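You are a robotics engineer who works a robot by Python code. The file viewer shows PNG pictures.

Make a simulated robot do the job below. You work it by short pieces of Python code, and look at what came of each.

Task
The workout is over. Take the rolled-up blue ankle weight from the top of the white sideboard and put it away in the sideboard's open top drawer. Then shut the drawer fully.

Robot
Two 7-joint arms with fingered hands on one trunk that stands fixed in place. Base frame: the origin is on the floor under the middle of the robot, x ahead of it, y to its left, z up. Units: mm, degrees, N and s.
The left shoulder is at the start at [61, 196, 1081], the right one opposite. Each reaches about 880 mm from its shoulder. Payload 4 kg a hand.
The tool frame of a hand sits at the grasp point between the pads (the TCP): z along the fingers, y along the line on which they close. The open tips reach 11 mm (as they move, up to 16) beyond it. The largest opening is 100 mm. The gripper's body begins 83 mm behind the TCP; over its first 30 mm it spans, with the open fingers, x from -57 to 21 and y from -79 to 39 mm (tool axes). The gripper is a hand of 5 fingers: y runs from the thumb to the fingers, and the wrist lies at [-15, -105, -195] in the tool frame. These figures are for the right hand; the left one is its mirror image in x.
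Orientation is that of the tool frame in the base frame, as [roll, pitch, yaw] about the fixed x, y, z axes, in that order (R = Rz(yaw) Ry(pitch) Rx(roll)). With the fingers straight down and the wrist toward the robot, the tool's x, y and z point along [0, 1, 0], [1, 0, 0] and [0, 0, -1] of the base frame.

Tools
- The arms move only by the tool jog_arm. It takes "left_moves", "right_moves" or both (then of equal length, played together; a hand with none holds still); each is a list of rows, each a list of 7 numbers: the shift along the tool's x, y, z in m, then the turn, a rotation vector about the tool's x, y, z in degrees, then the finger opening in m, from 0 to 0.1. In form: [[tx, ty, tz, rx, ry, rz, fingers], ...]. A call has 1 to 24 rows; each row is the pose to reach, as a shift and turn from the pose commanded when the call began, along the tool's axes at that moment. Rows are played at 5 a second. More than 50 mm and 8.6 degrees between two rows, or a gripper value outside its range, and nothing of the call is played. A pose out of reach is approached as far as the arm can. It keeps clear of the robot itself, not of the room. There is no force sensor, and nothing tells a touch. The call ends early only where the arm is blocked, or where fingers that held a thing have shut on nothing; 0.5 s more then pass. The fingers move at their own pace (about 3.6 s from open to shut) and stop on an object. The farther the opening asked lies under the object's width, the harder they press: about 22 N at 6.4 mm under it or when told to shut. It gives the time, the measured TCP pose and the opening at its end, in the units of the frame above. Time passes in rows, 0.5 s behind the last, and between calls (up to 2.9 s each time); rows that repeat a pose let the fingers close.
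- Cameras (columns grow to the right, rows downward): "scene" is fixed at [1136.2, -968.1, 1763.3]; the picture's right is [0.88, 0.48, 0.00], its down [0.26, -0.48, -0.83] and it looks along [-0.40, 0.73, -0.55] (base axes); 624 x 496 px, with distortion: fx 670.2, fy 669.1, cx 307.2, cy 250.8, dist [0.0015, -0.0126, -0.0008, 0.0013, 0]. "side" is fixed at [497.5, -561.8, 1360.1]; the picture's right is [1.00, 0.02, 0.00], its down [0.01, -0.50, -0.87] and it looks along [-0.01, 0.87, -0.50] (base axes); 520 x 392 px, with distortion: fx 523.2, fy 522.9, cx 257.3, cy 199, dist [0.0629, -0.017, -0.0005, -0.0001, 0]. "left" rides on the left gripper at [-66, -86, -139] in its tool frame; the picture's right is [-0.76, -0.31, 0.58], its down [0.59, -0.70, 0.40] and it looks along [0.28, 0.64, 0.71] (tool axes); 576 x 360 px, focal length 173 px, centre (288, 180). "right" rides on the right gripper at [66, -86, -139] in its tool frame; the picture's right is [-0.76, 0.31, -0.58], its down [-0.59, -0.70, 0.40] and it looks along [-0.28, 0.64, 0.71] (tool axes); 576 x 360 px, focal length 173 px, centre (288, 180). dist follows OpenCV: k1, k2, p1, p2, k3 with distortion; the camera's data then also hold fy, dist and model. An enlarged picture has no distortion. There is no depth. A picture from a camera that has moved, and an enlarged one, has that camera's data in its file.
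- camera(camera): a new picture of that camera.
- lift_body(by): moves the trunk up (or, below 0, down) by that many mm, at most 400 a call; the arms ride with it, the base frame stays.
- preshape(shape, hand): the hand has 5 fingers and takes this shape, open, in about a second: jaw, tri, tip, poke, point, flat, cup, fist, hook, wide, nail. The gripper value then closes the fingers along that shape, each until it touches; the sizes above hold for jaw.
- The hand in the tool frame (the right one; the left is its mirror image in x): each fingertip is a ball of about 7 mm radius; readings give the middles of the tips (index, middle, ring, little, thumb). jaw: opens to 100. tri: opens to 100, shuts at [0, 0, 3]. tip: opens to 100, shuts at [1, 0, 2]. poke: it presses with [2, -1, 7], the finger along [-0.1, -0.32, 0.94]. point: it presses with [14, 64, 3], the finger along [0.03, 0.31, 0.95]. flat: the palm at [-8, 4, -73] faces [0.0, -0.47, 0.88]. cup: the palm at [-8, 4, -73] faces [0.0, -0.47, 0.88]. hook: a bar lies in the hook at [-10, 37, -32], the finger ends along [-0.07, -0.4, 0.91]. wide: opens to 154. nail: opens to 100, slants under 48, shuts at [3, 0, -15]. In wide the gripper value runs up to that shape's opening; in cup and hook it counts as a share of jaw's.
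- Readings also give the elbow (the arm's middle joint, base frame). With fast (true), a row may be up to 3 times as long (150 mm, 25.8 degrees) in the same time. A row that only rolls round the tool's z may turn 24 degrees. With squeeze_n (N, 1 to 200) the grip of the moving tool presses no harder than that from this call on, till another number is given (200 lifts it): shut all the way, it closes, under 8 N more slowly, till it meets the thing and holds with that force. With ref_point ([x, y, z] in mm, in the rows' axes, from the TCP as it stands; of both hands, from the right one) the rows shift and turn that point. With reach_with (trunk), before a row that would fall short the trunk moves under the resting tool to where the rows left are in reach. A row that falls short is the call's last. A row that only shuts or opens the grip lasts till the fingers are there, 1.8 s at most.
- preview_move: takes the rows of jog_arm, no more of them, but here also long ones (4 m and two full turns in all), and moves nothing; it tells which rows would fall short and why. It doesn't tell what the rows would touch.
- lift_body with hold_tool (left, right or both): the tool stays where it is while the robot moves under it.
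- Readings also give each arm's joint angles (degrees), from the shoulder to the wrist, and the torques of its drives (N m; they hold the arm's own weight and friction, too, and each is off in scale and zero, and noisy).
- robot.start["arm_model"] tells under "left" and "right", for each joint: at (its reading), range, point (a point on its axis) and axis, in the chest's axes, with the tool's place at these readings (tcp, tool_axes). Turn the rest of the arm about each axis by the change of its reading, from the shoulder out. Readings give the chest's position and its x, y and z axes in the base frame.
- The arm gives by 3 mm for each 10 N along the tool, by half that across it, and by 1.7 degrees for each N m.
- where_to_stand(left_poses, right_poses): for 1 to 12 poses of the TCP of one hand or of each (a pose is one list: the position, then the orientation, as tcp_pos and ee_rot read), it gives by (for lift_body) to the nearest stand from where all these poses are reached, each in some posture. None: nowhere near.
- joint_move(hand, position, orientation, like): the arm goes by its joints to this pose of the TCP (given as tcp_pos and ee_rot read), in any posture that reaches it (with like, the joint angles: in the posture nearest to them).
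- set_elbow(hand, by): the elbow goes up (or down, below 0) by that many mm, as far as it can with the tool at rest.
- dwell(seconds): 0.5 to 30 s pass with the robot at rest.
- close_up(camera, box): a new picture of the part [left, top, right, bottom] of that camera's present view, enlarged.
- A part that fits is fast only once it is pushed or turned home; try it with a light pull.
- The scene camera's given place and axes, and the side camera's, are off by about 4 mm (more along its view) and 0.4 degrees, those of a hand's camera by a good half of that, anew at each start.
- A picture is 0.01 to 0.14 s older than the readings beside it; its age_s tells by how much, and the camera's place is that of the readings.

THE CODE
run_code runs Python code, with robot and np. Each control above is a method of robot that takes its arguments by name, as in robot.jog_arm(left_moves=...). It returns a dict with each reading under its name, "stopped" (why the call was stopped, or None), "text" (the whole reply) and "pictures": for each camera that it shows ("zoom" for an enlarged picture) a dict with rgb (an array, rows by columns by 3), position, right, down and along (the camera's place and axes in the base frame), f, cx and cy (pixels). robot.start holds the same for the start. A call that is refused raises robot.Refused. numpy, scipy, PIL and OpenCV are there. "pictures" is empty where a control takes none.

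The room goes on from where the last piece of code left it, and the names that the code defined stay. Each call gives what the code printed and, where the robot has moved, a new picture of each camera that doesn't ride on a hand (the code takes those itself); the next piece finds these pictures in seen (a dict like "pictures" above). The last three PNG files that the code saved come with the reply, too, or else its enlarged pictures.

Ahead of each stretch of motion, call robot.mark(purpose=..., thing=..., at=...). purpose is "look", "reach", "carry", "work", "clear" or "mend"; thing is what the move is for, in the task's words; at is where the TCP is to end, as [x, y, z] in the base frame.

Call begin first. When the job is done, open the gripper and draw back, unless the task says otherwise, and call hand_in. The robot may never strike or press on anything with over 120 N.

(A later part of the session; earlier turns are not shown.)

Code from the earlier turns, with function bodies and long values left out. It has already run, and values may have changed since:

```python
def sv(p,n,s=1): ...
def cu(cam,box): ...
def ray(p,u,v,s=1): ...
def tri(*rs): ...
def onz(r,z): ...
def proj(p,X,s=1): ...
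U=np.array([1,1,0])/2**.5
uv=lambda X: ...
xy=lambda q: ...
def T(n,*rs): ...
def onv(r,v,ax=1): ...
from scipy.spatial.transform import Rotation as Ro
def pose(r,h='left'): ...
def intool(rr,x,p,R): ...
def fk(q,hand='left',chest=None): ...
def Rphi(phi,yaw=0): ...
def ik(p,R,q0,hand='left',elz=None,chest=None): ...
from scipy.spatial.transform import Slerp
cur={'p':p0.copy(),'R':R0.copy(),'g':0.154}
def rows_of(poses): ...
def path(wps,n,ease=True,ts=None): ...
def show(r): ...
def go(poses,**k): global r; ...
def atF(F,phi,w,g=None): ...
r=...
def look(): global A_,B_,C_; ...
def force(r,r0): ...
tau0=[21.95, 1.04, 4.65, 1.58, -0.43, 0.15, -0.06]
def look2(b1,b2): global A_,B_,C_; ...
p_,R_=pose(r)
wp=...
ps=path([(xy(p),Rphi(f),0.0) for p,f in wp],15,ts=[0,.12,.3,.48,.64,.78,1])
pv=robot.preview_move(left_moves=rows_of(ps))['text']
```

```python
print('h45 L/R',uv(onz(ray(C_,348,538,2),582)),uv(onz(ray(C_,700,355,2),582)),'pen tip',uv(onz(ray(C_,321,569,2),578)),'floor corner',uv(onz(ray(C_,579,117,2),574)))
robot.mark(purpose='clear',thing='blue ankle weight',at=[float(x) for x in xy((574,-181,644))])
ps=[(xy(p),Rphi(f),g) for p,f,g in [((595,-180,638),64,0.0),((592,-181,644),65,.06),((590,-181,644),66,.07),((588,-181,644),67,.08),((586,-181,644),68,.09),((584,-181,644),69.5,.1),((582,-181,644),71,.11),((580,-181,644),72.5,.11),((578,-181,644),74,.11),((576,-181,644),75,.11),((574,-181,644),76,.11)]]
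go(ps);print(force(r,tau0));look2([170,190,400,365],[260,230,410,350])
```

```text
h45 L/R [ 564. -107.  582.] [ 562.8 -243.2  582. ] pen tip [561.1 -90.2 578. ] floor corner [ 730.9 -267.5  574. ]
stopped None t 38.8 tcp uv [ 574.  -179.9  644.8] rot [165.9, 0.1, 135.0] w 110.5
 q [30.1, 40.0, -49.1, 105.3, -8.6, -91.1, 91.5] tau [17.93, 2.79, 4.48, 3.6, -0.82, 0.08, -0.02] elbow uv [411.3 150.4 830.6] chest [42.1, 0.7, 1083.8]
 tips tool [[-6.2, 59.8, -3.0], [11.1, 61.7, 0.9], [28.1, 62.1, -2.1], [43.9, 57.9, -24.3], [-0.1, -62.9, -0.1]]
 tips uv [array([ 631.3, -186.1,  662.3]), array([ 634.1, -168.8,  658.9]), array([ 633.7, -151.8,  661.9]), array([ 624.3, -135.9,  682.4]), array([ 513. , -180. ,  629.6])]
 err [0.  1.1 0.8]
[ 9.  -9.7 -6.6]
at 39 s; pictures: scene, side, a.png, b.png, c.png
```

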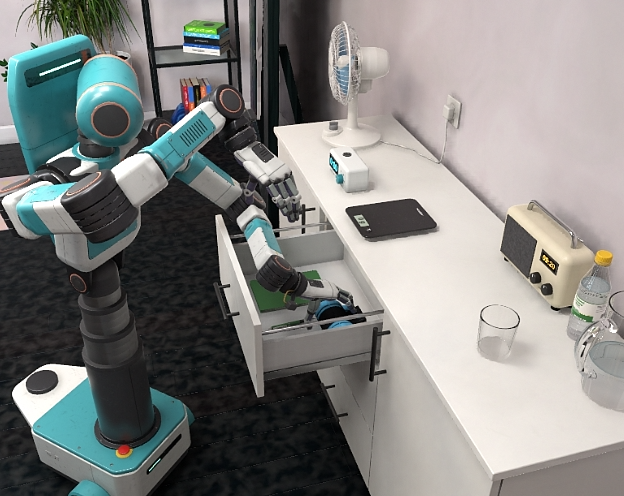

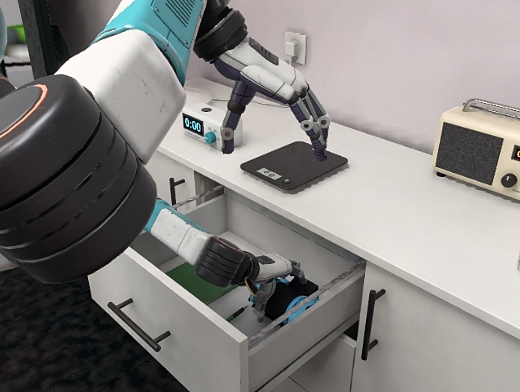

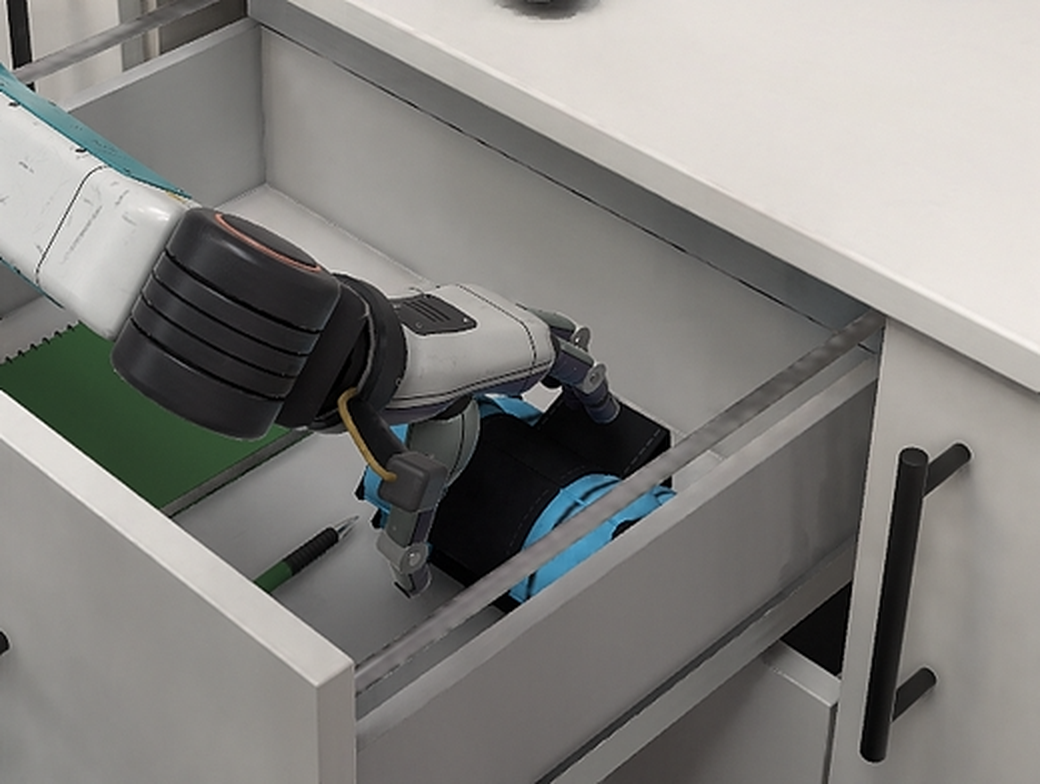

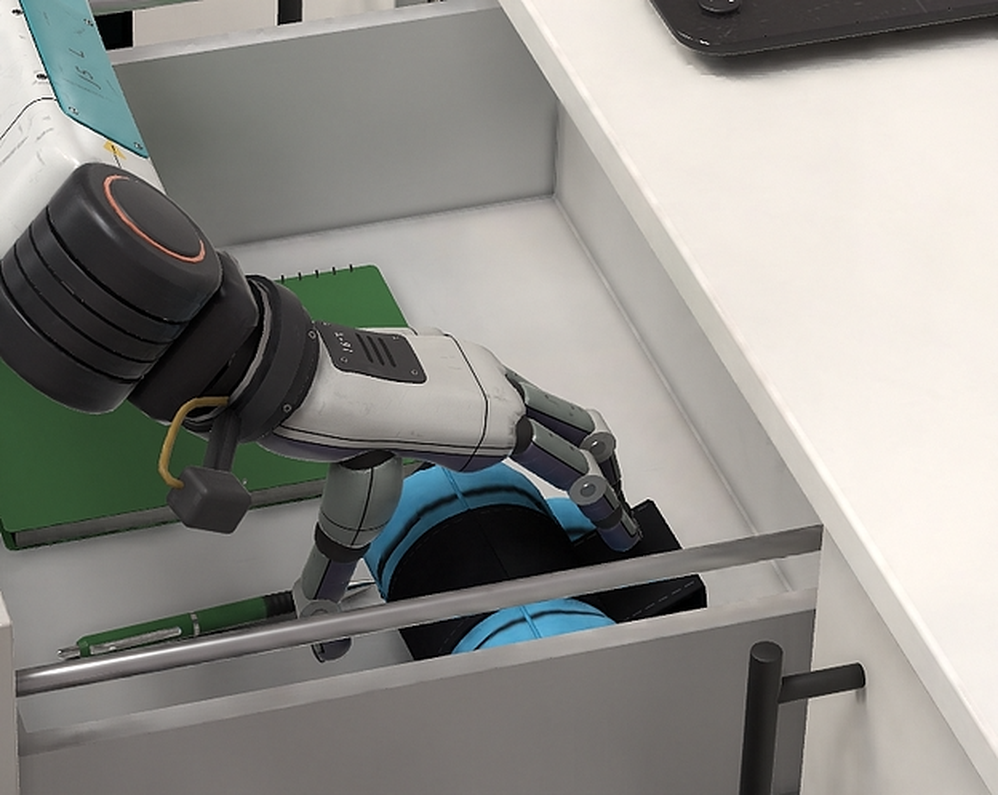

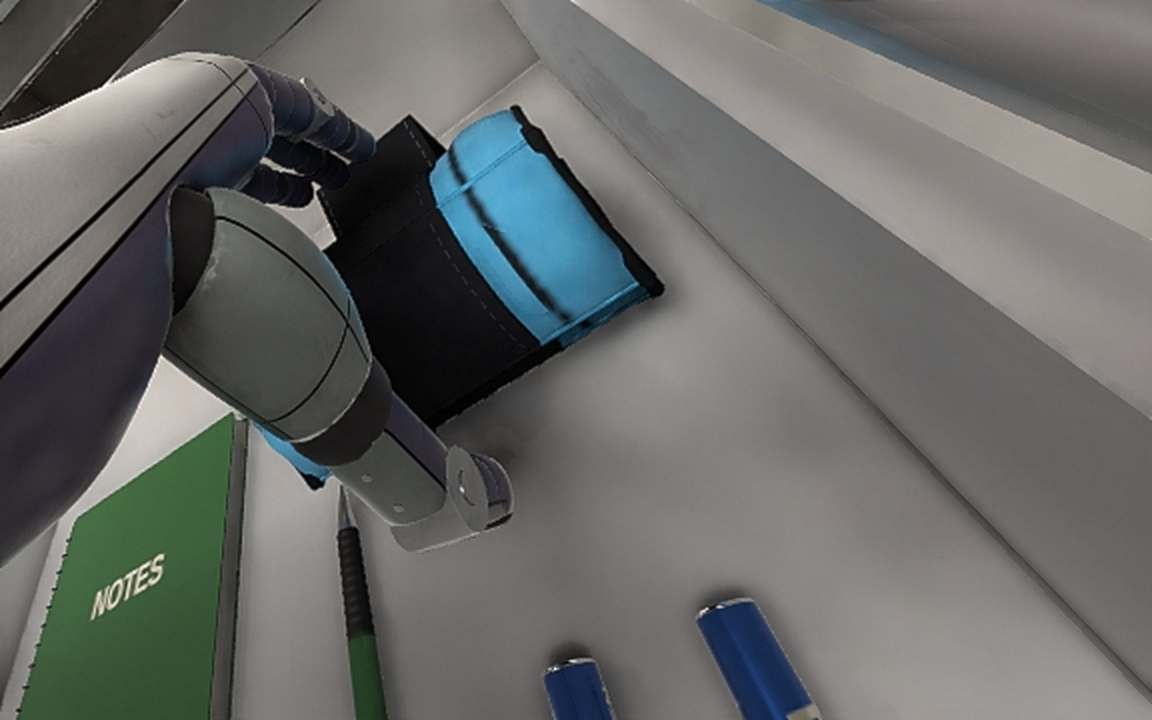

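```python
qL=np.array(r['left_joint angles']);qR=np.array(r['right_joint angles'])
def eul(R): return [float(x) for x in Ro.from_matrix(R).as_euler('xyz',degrees=True)]
def tipat(F,phi,yaw,hand):
    R=Rphi(phi,yaw);return xy(F)-R@np.array([11 if hand=='left' else -11,57,4.]),R
for hand,q0_,cs in [('left',qL,[((320,-240,725),70,0),((320,-240,725),70,-30)]),('right',qR,[((320,-180,725),60,15),((320,-180,725),70,20),((320,-120,725),60,35),((320,-220,725),60,10),((490,-180,725),55,10),((655,-180,725),50,0),((655,-120,725),50,5)])]:
    for F,phi,yaw in cs:
        p,R=tipat(F,phi,yaw,hand)
        for ez in (900,1000,1100):
            q,e=ik(p,R,q0_,hand,elz=ez);pts=fk(q,hand)[2]
            print(hand,F,phi,yaw,q,round(e,1),'el',uv(pts[3]),'wr xyz',pts[5])
        print('   cam xyz',p+R@[69 if hand=='right' else -69,-98,-147],robot.where_to_stand(**{hand+'_poses':[[float(x) for x in p]+eul(R)]})['text'])
```

```text
left (320, -240, 725) 70 0 [-15.7 -23.  -40.6 114.6 -85.8 -81.9  64.2] 0.7 el [  1.5  60.4 789.8] wr xyz [236.5 -96.  856.2]
left (320, -240, 725) 70 0 [-15.9 -23.  -40.6 114.7 -85.9 -81.6  64.3] 1.4 el [  0.7  61.2 790.2] wr xyz [235.6 -95.5 856. ]
left (320, -240, 725) 70 0 [-16.2 -23.  -40.6 114.8 -85.9 -81.3  64.4] 2.0 el [ -0.2  62.1 790.6] wr xyz [234.8 -95.1 855.7]
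   cam xyz [ 313.  -139.5  813.9] by: 0.0
left (320, -240, 725) 70 -30 [  31.9   25.6  -86.   133.2  -34.1 -115.    85.3] 2.3 el [361.   86.9 787.4] wr xyz [182.5   6.2 855.9]
left (320, -240, 725) 70 -30 [  33.5   26.2  -87.4  133.4  -32.7 -115.    87. ] 4.5 el [368.5  84.6 792.1] wr xyz [182.9   9.  855.3]
left (320, -240, 725) 70 -30 [  35.6   26.9  -89.2  133.7  -31.  -115.    89.1] 7.2 el [377.5  81.3 798.3] wr xyz [183.6  12.3 854.8]
   cam xyz [226.1 -71.8 813.9] by: 0.0
right (320, -180, 725) 60 15 [  11.2   39.5  -55.7  131.  -164.    30.9 -171. ] 1.9 el [-213.2 -345.7  801.9] wr xyz [ 239.1 -112.4  816.3]
right (320, -180, 725) 60 15 [  12.7   40.4  -57.   130.8 -164.    30.3 -169.7] 3.9 el [-211.4 -353.2  805.7] wr xyz [ 241.2 -114.   816.4]
right (320, -180, 725) 60 15 [  14.3   41.3  -58.4  130.7 -164.    29.7 -168.3] 5.9 el [-209.3 -361.   809.8] wr xyz [ 243.4 -115.6  816.7]
   cam xyz [179.4 -42.6 778.3] by: 0.0
right (320, -180, 725) 70 20 [  41.5   44.7  -80.4  133.4 -164.    40.2 -150.6] 1.4 el [-144.9 -444.1  863.4] wr xyz [ 265.8 -102.9  857.1]
right (320, -180, 725) 70 20 [  46.    45.2  -84.4  133.2 -164.    39.  -147.6] 4.7 el [-136.6 -455.2  875.7] wr xyz [ 269.9 -103.8  858.8]
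right (320, -180, 725) 70 20 [  50.4   45.4  -88.3  132.9 -164.    38.1 -144.6] 8.0 el [-127.8 -465.3  888.3] wr xyz [ 274.  -104.2  860.8]
   cam xyz [197.7 -46.  813.9] by: 0.0
right (320, -120, 725) 60 35 [  50.2   42.6  -93.8  126.  -164.    17.8 -153.9] 0.5 el [-115.6 -459.1  877.9] wr xyz [274.  -95.6 816.5]
right (320, -120, 725) 60 35 [  52.    42.6  -95.3  125.9 -164.    17.2 -152.8] 2.7 el [-111.4 -463.1  883. ] wr xyz [276.8 -96.  817.6]
right (320, -120, 725) 60 35 [  53.7   42.5  -96.7  125.7 -164.    16.8 -151.6] 4.9 el [-107.2 -466.8  888.2] wr xyz [279.5 -96.3 818.8]
   cam xyz [195.9 -51.2 778.3] by: 0.0
right (320, -220, 725) 60 10 [   8.2   40.2  -49.9  130.6 -164.    30.5 -170. ] 1.9 el [-225.2 -340.8  804.3] wr xyz [ 249.4 -129.9  816.3]
right (320, -220, 725) 60 10 [   9.7   41.3  -51.2  130.5 -164.    29.9 -168.6] 3.9 el [-223.9 -348.5  808.3] wr xyz [ 251.4 -131.7  816.5]
right (320, -220, 725) 60 10 [  11.2   42.3  -52.6  130.3 -164.    29.3 -167.1] 6.0 el [-222.4 -356.4  812.6] wr xyz [ 253.6 -133.5  816.9]
   cam xyz [196.  -55.2 778.3] by: 0.0
right (490, -180, 725) 55 10 [  25.1   14.7  -57.4  104.8 -164.    29.5 -172. ] 6.6 el [ -58.1 -307.8  762.9] wr xyz [343.3  10.4 795.9]
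right (490, -180, 725) 55 10 [  25.3   14.8  -57.6  104.7 -164.    29.5 -172. ] 6.7 el [ -57.9 -308.5  763.2] wr xyz [343.5  10.3 796. ]
right (490, -180, 725) 55 10 [  25.4   14.9  -57.7  104.7 -164.    29.4 -172. ] 6.8 el [ -57.7 -309.1  763.4] wr xyz [343.7  10.3 796. ]
   cam xyz [285.7  90.1 759.8] by: 100.0
right (655, -180, 725) 50 0 [  39.2   -9.9  -55.6   63.3 -164.    13.4 -172. ] 27.4 el [  96.3 -255.3  805. ] wr xyz [445.6 135.7 774.1]
right (655, -180, 725) 50 0 [  39.3  -10.   -55.6   63.1 -164.    13.4 -172. ] 27.4 el [  97.1 -255.4  805.5] wr xyz [446.1 136.3 774.4]
right (655, -180, 725) 50 0 [  39.5  -10.1  -55.7   63.  -164.    13.4 -172. ] 27.5 el [  97.9 -255.4  806.1] wr xyz [446.6 136.9 774.7]
   cam xyz [381.3 239.9 741. ] by: -100.0
right (655, -120, 725) 50 5 [  38.8  -12.6  -59.7   62.6 -164.    13.  -172. ] 25.8 el [ 104.  -239.4  806.6] wr xyz [419.3 167.2 774.1]
right (655, -120, 725) 50 5 [  38.9  -12.7  -59.8   62.4 -164.    13.  -172. ] 25.8 el [ 104.8 -239.3  807.2] wr xyz [419.7 167.8 774.4]
right (655, -120, 725) 50 5 [  39.1  -12.8  -59.8   62.2 -164.    13.1 -172. ] 25.9 el [ 105.6 -239.3  807.8] wr xyz [420.1 168.4 774.6]
   cam xyz [348.  264.4 741. ] by: -100.0
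at 39 s; pictures: scene, side
```

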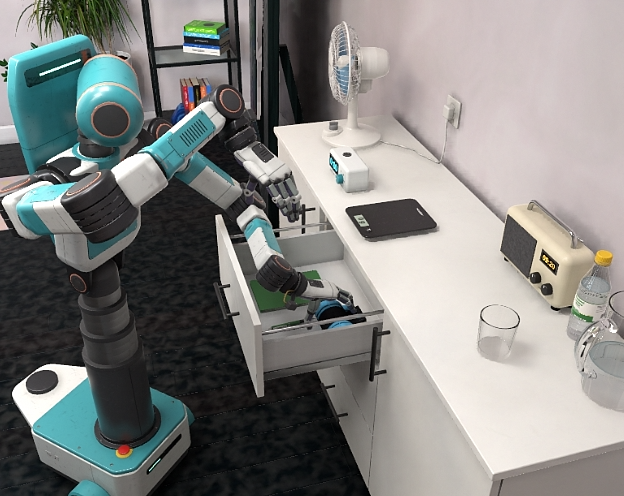

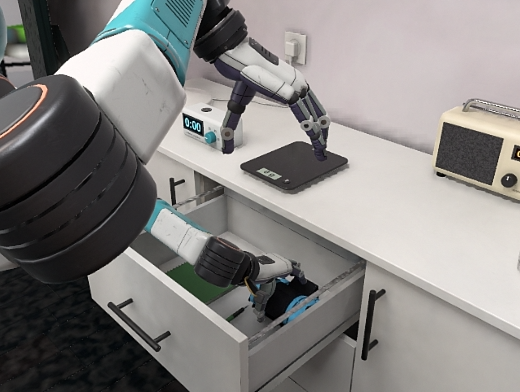

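```python
end=(xy((600,-20,950)),Rphi(72,-22),0.1)
robot.mark(purpose='clear',thing='blue ankle weight',at=[float(x) for x in end[0]])
ps=path([(xy((556,-176,700)),Rphi(76),0.106),(xy((552,-150,800)),Rphi(72,-6),0.1),end],13)
q=qL
for p,R,g in ps:
    q,e=ik(p,R,q);print(uv(p),'tip',uv(p+R@[11,60,2]),'wrist',uv(p+R@[15,-105,-195]),q,round(e,1),uv(fk(q)[2][3]))
pv=robot.preview_move(left_moves=rows_of(ps))['text'];print(pv)
# search for right push
res=[]
for phi in (50,60,70,80):
  for yaw in (0,15,30):
    for roll in (0,-20,-40,20,40):
      R=Ro.from_rotvec(U*np.radians(roll)).as_matrix()@Rphi(phi,yaw);q=qR;ok=[];
      for u in (320,490,655):
        p=xy((u,-170,725))-R@np.array([-11,57,4.])
        q,e=ik(p,R,np.array([60,35,-90,110,-130,45,-130.]),'right',elz=930)
        ok.append((e,q))
      m=max(x[0] for x in ok);res.append((round(m,1),phi,yaw,roll,[x[1].round().tolist() for x in ok]))
for x in sorted(res,key=lambda x:(x[0],x[1]))[:22]: print(x)
```

```text
[ 568.4 -180.4  657.1] tip [ 627.1 -169.4  669.7] wrist [ 419.3 -165.4  820.9] [ 30.5  40.4 -48.7 107.7  -7.9 -93.3  90.6] 0.0 [414.8 152.5 834.2]
[ 560.8 -178.7  677. ] tip [ 619.5 -167.7  689.6] wrist [ 411.8 -163.7  840.8] [ 30.9  41.1 -48.1 111.5  -7.  -96.7  89.6] 0.0 [417.8 154.4 837.6]
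[ 555.8 -175.6  702.7] tip [ 614.5 -164.7  715.3] wrist [ 406.7 -160.6  866.5] [  31.8   42.1  -47.   115.7   -5.5 -100.4   88.1] 0.0 [423.1 156.3 843.3]
[ 553.8 -170.1  733.9] tip [ 612.5 -160.1  747.5] wrist [ 402.2 -152.2  895. ] [  32.8   44.1  -45.8  120.6   -4.2 -103.4   86.2] 0.0 [430.8 161.9 852.8]
[ 552.5 -161.1  768.5] tip [ 611.  -153.6  784. ] wrist [ 396.3 -136.6  924.3] [  33.7   47.2  -44.6  126.3   -2.8 -105.2   83.9] 0.0 [439.7 173.4 866.8]
[ 552.  -149.2  801.9] tip [ 610.5 -144.5  818.5] wrist [ 394.4 -117.2  954.9] [  34.3   51.1  -42.1  131.7    0.6 -106.    81.6] 0.0 [448.5 188.3 884.1]
[ 554.1 -133.9  832.9] tip [ 612.8 -131.8  849.6] wrist [398.1 -94.9 985.9] [  34.6   55.8  -38.   136.2    6.4 -105.5   79.8] 0.0 [456.2 207.6 905.9]
[ 559.6 -114.8  862.1] tip [ 618.4 -115.4  878.8] wrist [ 405.6  -68.6 1015.1] [  33.9   62.2  -32.6  139.7   13.8 -102.8   78.8] 0.0 [461.1 234.5 935.4]
[567.6 -93.2 888.3] tip [626.3 -96.5 905. ] wrist [ 415.9  -39.8 1041.3] [ 31.5  70.9 -26.4 142.   22.2 -97.1  79.4] 0.0 [460.9 268.7 977.6]
[576.9 -70.9 910.7] tip [635.4 -76.8 927.3] wrist [ 427.7  -10.8 1063.7] [ 29.2  84.3 -23.1 142.9  30.7 -86.4  83.6] 0.0 [ 452.4  306.1 1048.6]
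[586.3 -49.8 928.6] tip [644.4 -58.1 945.3] wrist [ 439.6   16.2 1081.6] [ 32.6  98.7 -28.4 142.7  36.2 -72.8  88.2] 0.0 [ 429.2  331.  1126.5]
[594.3 -32.2 941.8] tip [652.2 -42.3 958.4] wrist [ 449.9   38.5 1094.8] [ 36.5 107.4 -33.6 141.8  38.9 -62.5  88.6] 0.0 [ 403.3  344.4 1169.3]
[600. -20. 950.] tip [657.6 -31.4 966.6] wrist [ 457.2   53.9 1103. ] [ 38.8 112.1 -36.7 140.9  40.5 -56.1  87.5] 0.0 [ 385.3  351.4 1190.2]
every row is in reach
left fingertips at the last pose, as now bent (base frame): [[492.0, 427.0, 972.0], [489.0, 443.0, 968.0], [481.0, 459.0, 971.0], [465.0, 469.0, 991.0], [383.0, 387.0, 931.0]]
(np.float64(0.1), 80, 0, 40, [[63.0, 45.0, -102.0, 130.0, -164.0, 26.0, -94.0], [71.0, 21.0, -98.0, 102.0, -140.0, 21.0, -106.0], [71.0, -5.0, -90.0, 56.0, -86.0, 22.0, -164.0]])
(np.float64(0.4), 70, 30, 20, [[64.0, 47.0, -104.0, 121.0, -146.0, 3.0, -148.0], [76.0, 21.0, -109.0, 92.0, -164.0, -4.0, -112.0], [79.0, -11.0, -118.0, 41.0, -164.0, -27.0, -94.0]])
(np.float64(0.7), 60, 30, 20, [[56.0, 47.0, -102.0, 116.0, -128.0, -9.0, -172.0], [73.0, 20.0, -111.0, 90.0, -115.0, -16.0, -164.0], [73.0, -10.0, -113.0, 39.0, -151.0, -30.0, -114.0]])
(np.float64(0.9), 60, 30, 0, [[49.0, 48.0, -91.0, 126.0, -164.0, 15.0, -152.0], [69.0, 23.0, -100.0, 99.0, -164.0, 10.0, -134.0], [79.0, -6.0, -112.0, 54.0, -164.0, -10.0, -115.0]])
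(np.float64(1.1), 50, 30, 20, [[50.0, 45.0, -101.0, 110.0, -132.0, -23.0, -172.0], [73.0, 16.0, -120.0, 85.0, -105.0, -34.0, -172.0], [74.0, -19.0, -147.0, 29.0, -99.0, -48.0, -133.0]])
(np.float64(1.6), 70, 15, 20, [[41.0, 47.0, -83.0, 129.0, -164.0, 25.0, -133.0], [67.0, 23.0, -98.0, 103.0, -164.0, 20.0, -113.0], [73.0, -3.0, -98.0, 60.0, -96.0, 9.0, -172.0]])
(np.float64(1.7), 50, 30, 0, [[39.0, 48.0, -83.0, 120.0, -164.0, 1.0, -159.0], [57.0, 24.0, -91.0, 94.0, -137.0, -1.0, -172.0], [73.0, -7.0, -110.0, 48.0, -140.0, -20.0, -143.0]])
(np.float64(1.8), 50, 0, 40, [[-9.0, 29.0, -45.0, 125.0, -164.0, 12.0, -148.0], [13.0, 8.0, -50.0, 102.0, -164.0, 19.0, -145.0], [37.0, -10.0, -57.0, 63.0, -164.0, 8.0, -136.0]])
(np.float64(1.9), 80, 30, -40, [[76.0, 16.0, -111.0, 137.0, -164.0, 92.0, -144.0], [72.0, 3.0, -95.0, 105.0, -156.0, 78.0, -163.0], [83.0, -20.0, -102.0, 58.0, -137.0, 54.0, -172.0]])
(np.float64(2.1), 70, 0, 40, [[30.0, 45.0, -73.0, 130.0, -164.0, 28.0, -116.0], [59.0, 23.0, -90.0, 104.0, -164.0, 24.0, -96.0], [72.0, -3.0, -99.0, 63.0, -135.0, 8.0, -109.0]])
(np.float64(2.2), 50, 15, 20, [[10.0, 41.0, -60.0, 120.0, -164.0, 2.0, -155.0], [33.0, 20.0, -68.0, 97.0, -164.0, 6.0, -146.0], [77.0, -11.0, -128.0, 55.0, -73.0, -33.0, -172.0]])
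(np.float64(2.5), 60, 15, 20, [[21.0, 45.0, -67.0, 126.0, -164.0, 15.0, -147.0], [46.0, 23.0, -80.0, 101.0, -164.0, 16.0, -133.0], [69.0, -3.0, -101.0, 59.0, -98.0, -5.0, -172.0]])
(np.float64(2.5), 60, 15, 40, [[31.0, 46.0, -79.0, 118.0, -118.0, -5.0, -172.0], [80.0, 14.0, -128.0, 94.0, -74.0, -38.0, -172.0], [74.0, -8.0, -118.0, 50.0, -108.0, -25.0, -131.0]])
(np.float64(2.9), 80, 15, 0, [[59.0, 37.0, -95.0, 137.0, -164.0, 58.0, -132.0], [72.0, 16.0, -95.0, 107.0, -150.0, 49.0, -133.0], [71.0, -9.0, -84.0, 62.0, -130.0, 40.0, -164.0]])
(np.float64(3.0), 60, 30, -20, [[41.0, 44.0, -80.0, 133.0, -164.0, 39.0, -172.0], [72.0, 20.0, -101.0, 105.0, -164.0, 31.0, -146.0], [78.0, -5.0, -103.0, 63.0, -128.0, 14.0, -172.0]])
(np.float64(3.0), 80, 15, -40, [[90.0, -3.0, -129.0, 135.0, -164.0, 101.0, -106.0], [78.0, -2.0, -108.0, 105.0, -164.0, 83.0, -137.0], [70.0, -20.0, -92.0, 60.0, -164.0, 63.0, -160.0]])
(np.float64(3.1), 70, 30, -20, [[55.0, 39.0, -91.0, 136.0, -164.0, 55.0, -160.0], [72.0, 17.0, -96.0, 106.0, -151.0, 45.0, -157.0], [82.0, -8.0, -103.0, 63.0, -124.0, 27.0, -172.0]])
(np.float64(3.4), 60, 0, 40, [[5.0, 37.0, -53.0, 128.0, -164.0, 23.0, -135.0], [32.0, 18.0, -65.0, 104.0, -164.0, 26.0, -124.0], [56.0, -3.0, -80.0, 65.0, -164.0, 12.0, -105.0]])
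(np.float64(3.4), 80, 0, 20, [[52.0, 40.0, -89.0, 136.0, -164.0, 53.0, -114.0], [72.0, 17.0, -97.0, 107.0, -153.0, 43.0, -107.0], [71.0, -7.0, -87.0, 63.0, -128.0, 34.0, -139.0]])
(np.float64(4.3), 60, 15, 0, [[10.0, 38.0, -56.0, 131.0, -164.0, 32.0, -172.0], [40.0, 20.0, -71.0, 106.0, -164.0, 33.0, -157.0], [66.0, -3.0, -91.0, 66.0, -164.0, 16.0, -132.0]])
(np.float64(4.3), 80, 30, -20, [[70.0, 31.0, -101.0, 137.0, -159.0, 68.0, -148.0], [72.0, 12.0, -92.0, 105.0, -144.0, 60.0, -161.0], [87.0, -14.0, -107.0, 59.0, -116.0, 36.0, -172.0]])
(np.float64(4.5), 60, 0, 20, [[-10.0, 24.0, -41.0, 132.0, -164.0, 35.0, -169.0], [12.0, 2.0, -44.0, 107.0, -164.0, 40.0, -170.0], [45.0, -8.0, -63.0, 68.0, -164.0, 25.0, -143.0]])
at 39 s; pictures: scene, side
```

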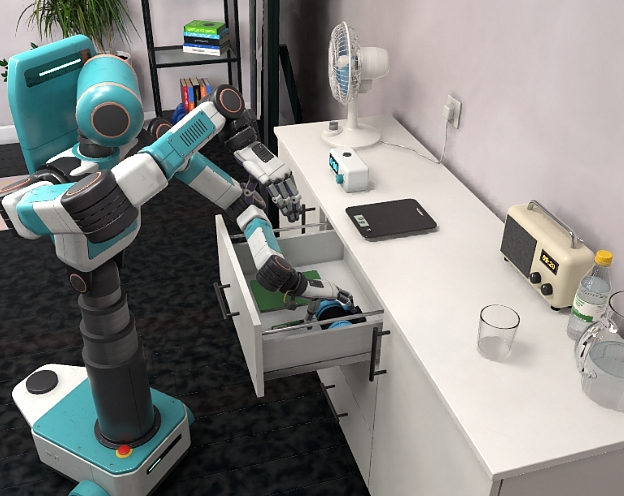

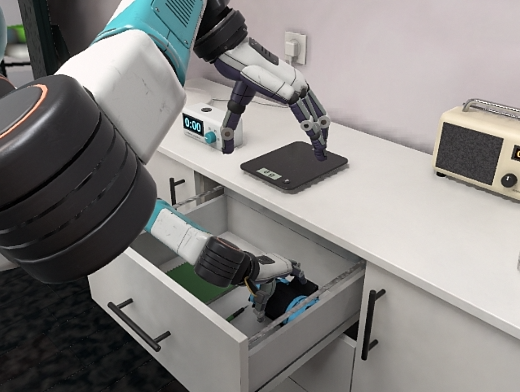

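```python
end=(xy((615,-130,925)),Rphi(72,-12),0.11)
robot.mark(purpose='clear',thing='blue ankle weight',at=[float(x) for x in end[0]])
ps=path([(xy((554,-176,705)),Rphi(76),0.11),(xy((554,-160,805)),Rphi(74,-6),0.11),end],11)
for p,R,g in ps: print(uv(p),'tip',uv(p+R@[28,62,0]))
pv=robot.preview_move(left_moves=rows_of(ps))['text'];print(pv)
if pv.startswith('every'): go(ps)
qR=np.array(r['right_joint angles'])
for F,phi,yaw,ez in [((300,-200,800),65,15,900),((310,-180,730),62,15,860)]:
    p,R=tipat(F,phi,yaw,'right')
    qb,e=ik(p,R,np.array([40,45,-80,133,10,-40,25.]),'right',elz=ez);print(qb,e)
    for t in np.linspace(0,1,11):
        p1,R1,pts=fk(qR+(qb-qR)*t,'right');print(round(t,1),uv(p1),'el',uv(pts[3]),'wr',uv(pts[5]),'fing',uv(p1+R1@[-11,57,4]),'th',uv(p1+R1@[0,-58,3]),'cam',uv(p1+R1@[69,-98,-147]))
q=qb
for F,phi,yaw in [((341,-170,728),62,14),((490,-170,728),55,8),((655,-170,728),48,3)]:
    p,R=tipat(F,phi,yaw,'right');q,e=ik(p,R,q,'right');print(q,e,uv(fk(q,'right')[2][3]),fk(q,'right')[2][3])
a=cu('right',[0,110,230,330]);sv(a,'a.png',2)
```

```text
[ 567.8 -180.2  657.3] tip [ 627.9 -152.2  672.3]
[ 559.  -178.6  678.3] tip [ 619.2 -150.6  693.3]
[ 554.  -175.9  705.6] tip [ 614.2 -147.9  720.6]
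[ 554.  -171.7  738.2] tip [ 614.6 -144.9  753.6]
[ 554.  -165.8  774. ] tip [ 615.5 -141.9  790.3]
[ 554.1 -159.2  809.1] tip [ 616.3 -137.8  826.2]
[ 560.7 -152.3  841.5] tip [ 623.4 -132.8  859.3]
[ 574.5 -145.3  870.6] tip [ 637.5 -127.5  888.9]
[ 590.7 -138.9  895. ] tip [ 653.9 -122.3  913.7]
[ 605.2 -133.5  913.4] tip [ 668.6 -117.9  932.4]
[ 615. -130.  925.] tip [ 678.5 -114.9  944.2]
every row is in reach
left fingertips at the last pose, as now bent (base frame): [[577.0, 368.0, 947.0], [571.0, 384.0, 943.0], [560.0, 398.0, 946.0], [543.0, 406.0, 966.0], [477.0, 310.0, 906.0]]
stopped None t 41.5 tcp uv [ 615.1 -129.8  925.1] rot [161.8, 0.1, 123.1] w 110.5
 q [44.5, 60.5, -27.3, 130.9, 22.9, -101.9, 68.3] tau [16.33, 4.85, 5.19, 1.23, -0.85, 0.38, 0.07] elbow uv [480.3 208.6 952.3] chest [41.9, -0.6, 1082.8]
 tips tool [[-6.2, 59.8, -3.0], [11.1, 61.7, 0.9], [28.1, 62.1, -2.1], [43.9, 57.9, -24.3], [-0.1, -62.9, -0.1]]
 tips uv [array([ 668.5, -147.3,  946.6]), array([ 675. , -131. ,  943.5]), array([ 678. , -114.3,  946.4]), array([670.6, -96.5, 966.2]), array([ 556.6, -117.6,  905.5])]
 err [0.1 0.2 0.1]
[ 46.2  52.  -80.7 144.    9.4 -41.5  42.2] 5.733018385631274
0.0 [ 387.4 -329.1 1094.2] el [  61.2 -458.4 1213.7] wr [ 302.7 -265.4 1289.3] fing [ 420.  -377.1 1090.1] th [ 346.4 -288.1 1091.2] cam [ 367.  -211.  1241.3]
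0.1 [ 386.7 -265.5 1036.4] el [  54.3 -478.4 1171.6] wr [ 300.5 -288.5 1239.7] fing [ 416.9 -308.7 1011.8] th [ 347.7 -225.1 1051.6] cam [ 368.6 -222.2 1220.2]
0.2 [ 374.5 -202.2 1010.8] el [  43.  -493.4 1129.2] wr [ 292.9 -305.8 1189.4] fing [ 397.3 -232.5  966.6] th [ 342.4 -169.2 1046.2] cam [ 369.2 -246.1 1195.3]
0.3 [ 361.9 -155.1 1012.2] el [  27.3 -503.4 1087.6] wr [ 280.1 -317.2 1139.9] fing [ 372.7 -164.2  955.8] th [ 341.7 -138.2 1064. ] cam [ 367.5 -278.6 1156.1]
0.4 [ 356.9 -133.5 1026. ] el [   7.4 -508.7 1048. ] wr [ 262.1 -323.1 1092.3] fing [ 354.3 -116.9  970.3] th [ 351.5 -139.9 1083.5] cam [ 357.9 -309.  1098. ]
0.5 [ 360.6 -138.  1034.1] el [ -16.1 -509.5 1011.4] wr [ 239.6 -323.6 1048. ] fing [348.5 -97.5 994. ] th [ 368.4 -169.2 1082.4] cam [ 334.  -325.6 1025.8]
0.6 [ 367.6 -160.7 1021.7] el [ -42.9 -506.3  978.7] wr [ 213.  -319.3 1008. ] fing [ 355.  -105.5 1008. ] th [ 381.3 -210.9 1047.4] cam [ 292.7 -320.7  952.7]
0.7 [ 368.4 -189.2  982.6] el [ -72.3 -499.7  950.7] wr [ 183.  -310.9  973.3] fing [ 366.4 -132.9  997. ] th [ 376.6 -246.6  979.7] cam [ 237.5 -294.6  894.7]
0.8 [ 352.8 -211.   920.3] el [-103.5 -490.2  928. ] wr [ 150.5 -299.1  944.6] fing [ 370.2 -166.6  953.7] th [ 344.6 -261.9  893.7] cam [ 177.7 -255.3  862.5]
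0.9 [ 313.7 -217.2  846.5] el [-135.8 -478.6  911. ] wr [ 116.4 -284.7  922.6] fing [ 352.6 -192.8  882.2] th [ 283.5 -251.2  810.4] cam [ 124.3 -214.   856.7]
1.0 [ 248.8 -204.8  776.4] el [-168.3 -465.6  900. ] wr [  81.5 -268.5  907.6] fing [ 303.1 -201.2  797. ] th [ 199.5 -218.3  748.9] cam [  84.6 -180.   868. ]
[ 36.7  47.4 -84.2 134.   -9.7 -34.   48.5] 0.004094193626540418
0.0 [ 387.4 -329.1 1094.2] el [  61.2 -458.4 1213.7] wr [ 302.7 -265.4 1289.3] fing [ 420.  -377.1 1090.1] th [ 346.4 -288.1 1091.2] cam [ 367.  -211.  1241.3]
0.1 [ 393.1 -274.  1029.1] el [  57.9 -478.1 1166.3] wr [ 307.1 -291.7 1233. ] fing [ 422.  -318.4 1005. ] th [ 355.5 -232.3 1043.9] cam [ 377.  -227.8 1212.3]
0.2 [ 387.9 -217.2  991.5] el [  49.1 -492.1 1118.4] wr [ 304.6 -310.9 1174.7] fing [ 408.4 -250.   947.9] th [ 358.2 -181.5 1026.3] cam [ 383.9 -255.1 1177.3]
0.3 [ 381.  -172.4  977.3] el [  35.  -500.3 1071.3] wr [ 295.5 -323.  1116.2] fing [ 389.  -185.   921.1] th [ 363.8 -151.8 1028.8] cam [ 385.4 -288.5 1127.2]
0.4 [ 378.2 -148.   974.8] el [  15.8 -503.  1026.3] wr [ 279.7 -328.1 1059.3] fing [ 373.1 -135.   918.3] th [ 376.  -150.2 1032.8] cam [ 376.1 -318.1 1058.7]
0.5 [ 380.4 -145.2  969.2] el [  -8.  -500.5  984.7] wr [ 257.7 -326.5 1005.6] fing [ 366.3 -107.6  927. ] th [ 391.1 -172.8 1019.1] cam [ 350.3 -332.3  977.2]
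0.6 [ 383.2 -158.3  948.2] el [ -35.8 -493.5  947.6] wr [ 230.2 -318.9  956.5] fing [ 369.  -104.5  931.5] th [ 399.2 -206.5  976.6] cam [ 306.  -323.6  896.3]
0.7 [ 378.9 -177.7  906.4] el [ -66.9 -482.6  915.9] wr [ 197.9 -306.   913.5] fing [ 375.5 -120.7  917.7] th [ 389.  -234.9  906.3] cam [ 247.8 -292.4  831.4]
0.8 [ 359.5 -192.8  845.9] el [-100.5 -468.5  890.5] wr [ 161.8 -288.7  877.5] fing [ 375.5 -146.6  877.5] th [ 353.  -245.   821.2] cam [ 185.4 -246.6  793.4]
0.9 [ 319.4 -195.8  775.4] el [-135.6 -452.2  871.7] wr [ 123.  -268.   849.4] fing [ 357.1 -170.   811.5] th [ 290.7 -231.   739.3] cam [ 129.9 -197.8  782.8]
1.0 [ 256.7 -182.9  706.8] el [-171.4 -434.6  859.8] wr [  82.5 -245.1  829.6] fing [ 310. -180.  730.] th [ 208.6 -195.8  676.9] cam [  88.6 -156.5  790.6]
[ 38.2  41.2 -84.2 130.6  -8.5 -37.5  48.1] 0.0003299686886251046 [-138.5 -426.3  842.4] [ 203.6 -399.4  842.4]
[ 39.8  19.3 -78.  106.3 -13.3 -33.6  51.8] 0.0010868491850324524 [ -27.7 -370.6  801.3] [ 242.5 -281.7  801.3]
[ 40.4  -8.6 -64.5  65.4 -28.8 -15.7  55.8] 0.00445487281881209 [  94.8 -261.4  805.6] [ 251.8 -117.8  805.6]
at 41 s; pictures: scene, side, a.png
```

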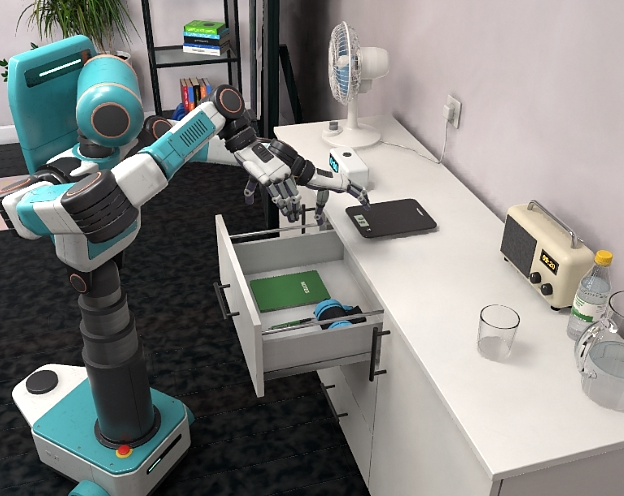

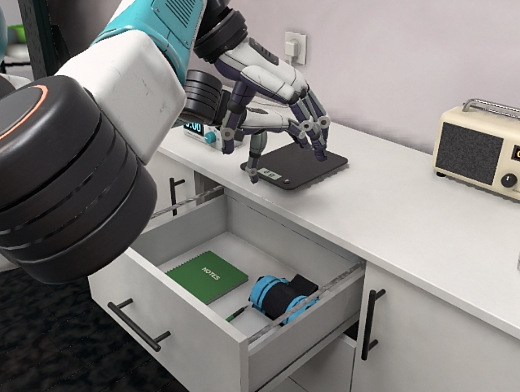

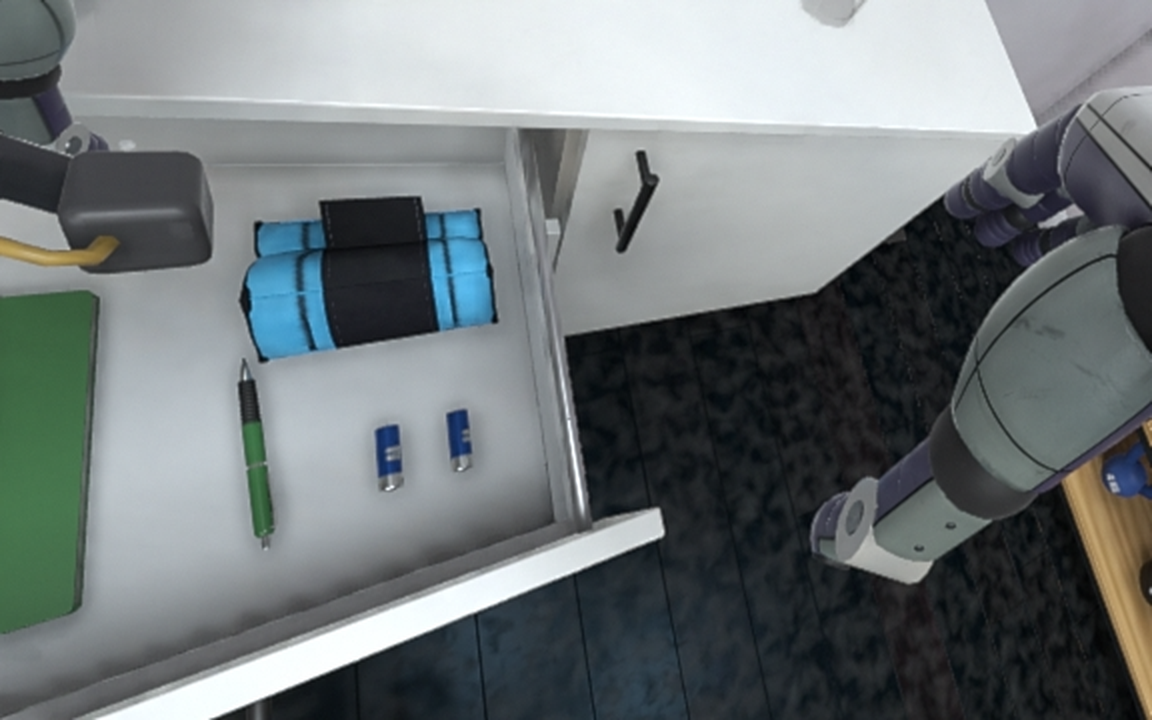

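```python
curL=dict(cur)
pR,RR=pose(r,'right');cur.update(p=pR,R=RR,g=0.1)
def Rr_(phi,roll): return Ro.from_rotvec(U*np.radians(roll)).as_matrix()@Rphi(phi)
def tipR(F,R): return (xy(F)-R@np.array([-11,57,4.]),R,0.1)
cands={}
for phi,roll,v0 in [(70,60,-170),(70,80,-170),(62,80,-170),(70,80,-130),(62,90,-130)]:
    R=Rr_(phi,roll);Rm=Slerp([0,1],Ro.from_matrix([RR,R]))(0.7).as_matrix()
    ps=path([tipR((325,-265,840),Rm),tipR((318,v0,725),R)],16)
    allp=ps+[tipR((u,v0,725),R) for u in (400,480,560,610,655)]
    q=qR;print('---',phi,roll,v0);cands[phi,roll,v0]=ps
    for i,(p,R_,g) in enumerate(allp):
        q,e=ik(p,R_,q,'right')
        if i in (4,8,11,15,17,20): print(uv(p),q,round(e,1),'el',fk(q,'right')[2][3],'wr',fk(q,'right')[2][5])
    print(robot.preview_move(right_moves=rows_of(allp))['text'].split('\n')[0])
```

```text
--- 70 60 -170
[ 327.6 -302.4  994.1] [ 103.7   38.4  -77.4  130.5 -111.2   79.7  -88.6] 0.0 el [ 346.  -386.1 1117.2] wr [ 354.9  -73.3 1175.2]
[ 280.2 -250.7  874.8] [  76.    54.3  -83.   143.3 -139.1   49.   -86.6] 0.0 el [ 270.6 -457.4 1000.8] wr [ 312.6 -142.1 1012. ]
[ 267.4 -202.9  792.7] [  53.6   54.6  -84.9  136.  -159.7   25.2  -87.3] 0.0 el [ 222.4 -458.6  927.2] wr [ 292.5 -150.5  888.9]
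[ 263.1 -150.9  726.7] [  36.    47.8  -81.3  123.5 -164.     7.4  -96.5] 0.0 el [ 183.8 -430.3  860.5] wr [ 271.2 -133.1  787.3]
[ 425.1 -150.9  726.7] [  54.2   25.3  -88.    99.6 -154.8    7.1  -92.5] 0.0 el [ 295.1 -315.3  858.6] wr [385.7 -18.6 787.3]
[ 600.1 -150.9  726.7] [  72.8   -4.5 -106.3   54.2 -146.6  -12.6  -76. ] 0.0 el [ 364.8 -140.2  929.3] wr [509.4 105.2 787.3]
every row is in reach
--- 70 80 -170
[ 331.7 -309.4 1009.8] [ 104.2   38.7  -75.4  127.6 -107.3   79.8  -88.4] 0.0 el [ 344.3 -388.  1120.5] wr [ 367.5  -78.6 1191.5]
[ 284.8 -259.2  896.3] [  75.    56.6  -78.5  141.1 -129.6   44.4  -85.2] 0.0 el [ 260.2 -466.2 1003.6] wr [ 329.9 -156.2 1022.4]
[ 269.1 -211.4  810.2] [  50.8   56.7  -81.3  132.5 -145.8   14.2  -88.3] 0.0 el [ 209.2 -466.7  927.9] wr [ 308.6 -168.6  877.1]
[ 263.1 -152.6  733.1] [  39.    46.9  -87.5  115.  -151.5  -11.9  -92.4] 0.0 el [ 194.6 -425.8  862. ] wr [ 281.3 -143.3  743.9]
[ 425.1 -152.6  733.1] [  53.9   24.2  -91.6   91.6 -147.8  -11.7  -83.3] 0.0 el [ 294.2 -309.3  854.6] wr [395.8 -28.7 743.9]
[ 600.1 -152.6  733.1] [  67.1   -8.2 -104.8   40.9 -148.5  -30.5  -60.6] 0.0 el [ 345.  -118.4  902.9] wr [519.6  95.  743.9]
every row is in reach
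--- 62 80 -170
[ 332.6 -307.1 1007.3] [ 104.2   38.5  -76.   129.2 -110.1   80.2  -85. ] 0.0 el [ 345.3 -386.7 1120. ] wr [ 359.6  -75.6 1185.9]
[ 286.7 -254.6  892.8] [  72.7   55.7  -79.2  144.  -141.7   47.6  -75.3] 0.0 el [ 260.6 -462.8  993.4] wr [ 310.4 -149.1 1013.4]
[ 271.5 -204.9  807.1] [  36.5   54.4  -70.5  135.3 -164.    20.   -77.4] 0.0 el [ 176.2 -458.6  890.1] wr [ 280.8 -158.8  868.6]
[ 265.8 -145.2  731.8] [  19.2   43.9  -69.1  117.4 -164.    -6.   -89.6] 0.0 el [ 123.6 -413.6  821.4] wr [ 247.6 -132.4  738.4]
[ 427.8 -145.2  731.8] [  38.4   22.8  -75.8   95.3 -159.8   -3.1  -84. ] 0.0 el [ 233.5 -301.9  802.5] wr [362.1 -17.9 738.4]
[ 602.8 -145.2  731.8] [  57.8   -5.1  -87.3   49.9 -156.4  -18.2  -70.5] 0.0 el [ 321.  -135.8  863.8] wr [485.9 105.9 738.4]
every row is in reach
--- 70 80 -130
[ 328.7 -311.   998.9] [ 101.8   41.   -75.4  129.  -108.6   76.6  -88.7] 0.0 el [ 337.7 -399.4 1107.9] wr [ 369.2  -90.4 1177.2]
[ 281.5 -254.7  882.5] [  71.    57.8  -79.   140.5 -132.2   39.2  -86. ] 0.0 el [ 248.9 -470.7  992.1] wr [ 328.2 -162.6  999.8]
[ 267.8 -193.3  800.5] [  45.6   54.7  -79.5  131.8 -149.2   13.2  -88.1] 0.0 el [ 201.4 -458.9  908.2] wr [ 297.4 -159.2  860.4]
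[ 263.1 -112.6  733.1] [  30.9   43.2  -82.   117.2 -156.    -6.1  -93.6] 0.0 el [ 170.4 -409.   833.5] wr [ 253.  -115.   743.9]
[ 425.1 -112.6  733.1] [  48.    21.3  -87.1   93.7 -150.9   -6.2  -85.6] 0.0 el [ 274.8 -292.7  829.1] wr [367.5  -0.4 743.9]
[ 600.1 -112.6  733.1] [  64.6   -9.3 -101.2   44.8 -149.4  -25.2  -64.7] 0.0 el [ 336.4 -111.5  892.8] wr [491.3 123.3 743.9]
every row is in reach
--- 62 90 -130
[ 331.9 -311.3 1004.3] [ 102.2   40.6  -75.1  129.2 -109.6   77.5  -84.6] 0.0 el [ 339.1 -397.2 1110.1] wr [ 366.2  -88.  1180.2]
[ 285.9 -254.6  890.1] [  68.    57.6  -77.2  142.6 -141.1   41.2  -73.6] 0.0 el [ 245.  -470.2  983. ] wr [ 315.4 -160.2  997.8]
[ 271.1 -192.4  806.9] [  31.3   52.8  -68.2  133.3 -164.    14.6  -73.5] 0.0 el [ 162.3 -452.4  874.5] wr [ 275.  -155.8  848.9]
[ 265.8 -106.8  736. ] [  14.1   39.   -68.7  115.5 -164.    -9.1  -86.7] 0.0 el [ 102.4 -390.   799.4] wr [ 219.9 -104.7  721. ]
[ 427.8 -106.8  736. ] [  32.7   18.3  -73.8   93.4 -160.3   -6.1  -80.7] 0.0 el [ 208.8 -276.5  780.7] wr [334.4   9.8 721. ]
[ 602.8 -106.8  736. ] [  52.8   -9.2  -83.4   47.  -157.7  -21.4  -66.9] 0.0 el [ 298.7 -111.3  847. ] wr [458.2 133.6 721. ]
every row is in reach
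at 41 s; pictures: scene, side
```

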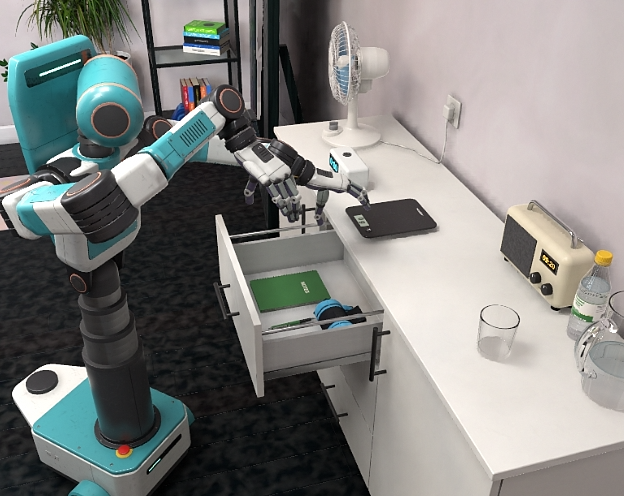

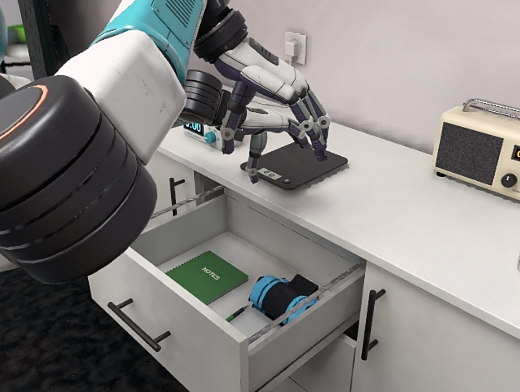

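```python
RP=Rr_(66,72);Rm=Slerp([0,1],Ro.from_matrix([RR,RP]))(0.7).as_matrix()
ps=path([tipR((316,-262,840),Rm),tipR((316,-178,725),RP)],17)
hp=np.array([[6,56,0],[-11,57,4],[-28,58,0],[-43,54,-21],[-11,58,-37],[6,52,-35],[-45,40,-50],[-45,20,-76]])
for p,R,g in ps[7:]:
    w=uv(p+hp@R.T);print(uv(p),'max u',w[:,0].max().round(),'min z',w[:,2].min().round())
pv=robot.preview_move(right_moves=rows_of(ps+[tipR((u,-178,725),RP) for u in (400,480,560,610,662)]))['text'];print(pv)
def goR(ps):
    global r
    r=robot.jog_arm(right_moves=rows_of(ps));p,R=pose(r,'right')
    if r['stopped'] is None: cur.update(p=ps[-1][0],R=ps[-1][1])
    else: cur.update(p=p,R=R);print(r['text'])
    print(r['stopped'],'tip',uv(p+R@np.array(r['right_fingertips'][1])),'err',uv(p-ps[-1][0]),'q',r['right_joint angles'],'tau',r['right_joint torques'],'el',r['right_elbow'],r['right_fingertips'])
if pv.startswith('every'):
    robot.mark(purpose='reach',thing='top drawer',at=[float(x) for x in ps[-1][0]])
    goR(ps)
    rc=robot.camera(camera='right')['pictures']['right'];sv(rc,'a.png',2)
```

```text
[ 286.7 -272.2  933.5] max u 336.0 min z 917.0
[ 277.3 -259.   905.2] max u 327.0 min z 887.0
[ 270.7 -245.3  876.9] max u 321.0 min z 858.0
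[ 267.2 -231.7  849.2] max u 318.0 min z 829.0
[ 265.5 -217.3  822.6] max u 317.0 min z 801.0
[ 264.1 -202.   797.6] max u 315.0 min z 774.0
[ 263.1 -187.3  775. ] max u 315.0 min z 749.0
[ 262.6 -174.1  755.6] max u 315.0 min z 729.0
[ 262.4 -163.5  740.2] max u 316.0 min z 713.0
[ 262.3 -156.   729.4] max u 316.0 min z 701.0
right hand would fall short: row 9, 10, 11 (row 9: joint 4 at its end (1 is at the shoulder); short by 23.0 mm and 4.0 degrees; another posture of the arm reaches the last pose; with reach_with the robot looks for a place from which the rows are in reach)
right fingertips at the last pose, as now bent (base frame): [[591.0, 341.0, 742.0], [596.0, 342.0, 725.0], [601.0, 334.0, 710.0], [607.0, 311.0, 702.0], [488.0, 300.0, 721.0]]
at 41 s; pictures: scene, side
```

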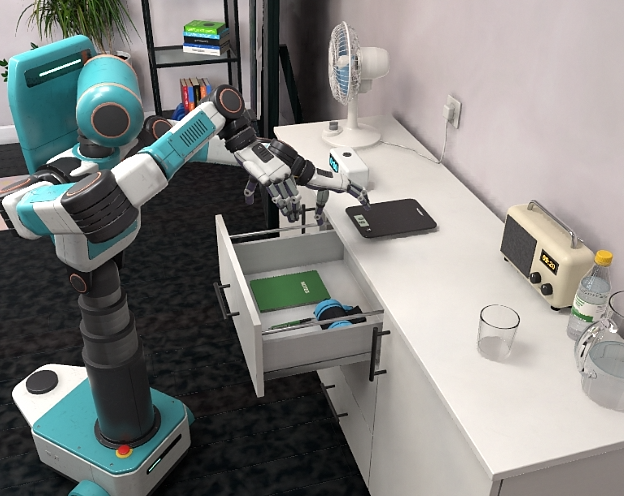

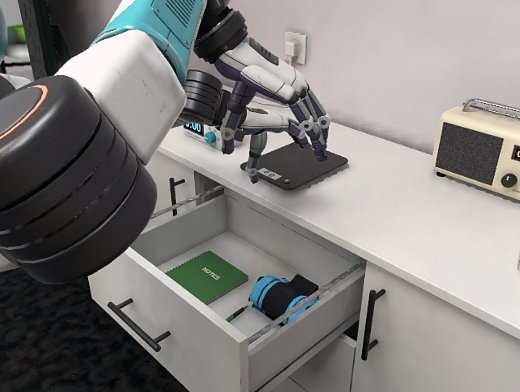

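```python
RP=Rr_(68,75);sl=Slerp([0,1],Ro.from_matrix([RR,RP]))
ps=path([tipR((362,-305,925),sl(0.5).as_matrix()),tipR((321,-255,815),sl(0.78).as_matrix()),tipR((318,-178,725),RP)],17)
for p,R,g in ps[7:]:
    w=uv(p+hp@R.T);print(uv(p),'max u',w[:,0].max().round(),'min z',w[:,2].min().round())
pv=robot.preview_move(right_moves=rows_of(ps+[tipR((u,-178,725),RP) for u in (400,480,560,610,662)]))['text'];print(pv)
if pv.startswith('every'):
    robot.mark(purpose='reach',thing='top drawer',at=[float(x) for x in ps[-1][0]])
    goR(ps)
    rc=robot.camera(camera='right')['pictures']['right'];sv(rc,'a.png',2)
```

```text
[ 321.  -272.8  945. ] max u 371.0 min z 927.0
[ 307.2 -262.3  915.5] max u 358.0 min z 896.0
[ 290.8 -251.8  883.6] max u 342.0 min z 862.0
[ 276.9 -240.3  851.8] max u 328.0 min z 830.0
[ 270.  -227.4  822.8] max u 322.0 min z 798.0
[ 267.2 -212.2  797.2] max u 319.0 min z 770.0
[ 265.3 -196.   774.7] max u 318.0 min z 746.0
[ 264.2 -180.6  755.9] max u 318.0 min z 726.0
[ 263.8 -167.5  741.2] max u 318.0 min z 710.0
[ 263.7 -158.1  731.1] max u 318.0 min z 700.0
every row is in reach
right fingertips at the last pose, as now bent (base frame): [[592.0, 340.0, 743.0], [596.0, 342.0, 726.0], [600.0, 335.0, 710.0], [607.0, 312.0, 700.0], [489.0, 297.0, 725.0]]
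None tip [ 320.  -179.2  723.9] err [ 2.1 -1.1 -1.1] q [38.1, 47.7, -86.0, 116.8, -139.2, -8.7, -109.1] tau [7.48, 4.52, 6.77, 4.39, -0.14, -1.06, 0.28] el [191.1, -427.5, 864.0] [[5.8, 55.3, 0.0], [-11.3, 56.9, 4.2], [-28.4, 56.5, 0.2], [-42.9, 53.2, -21.4], [-0.5, -58.1, 3.1]]
at 45 s; pictures: scene, side, a.png
```

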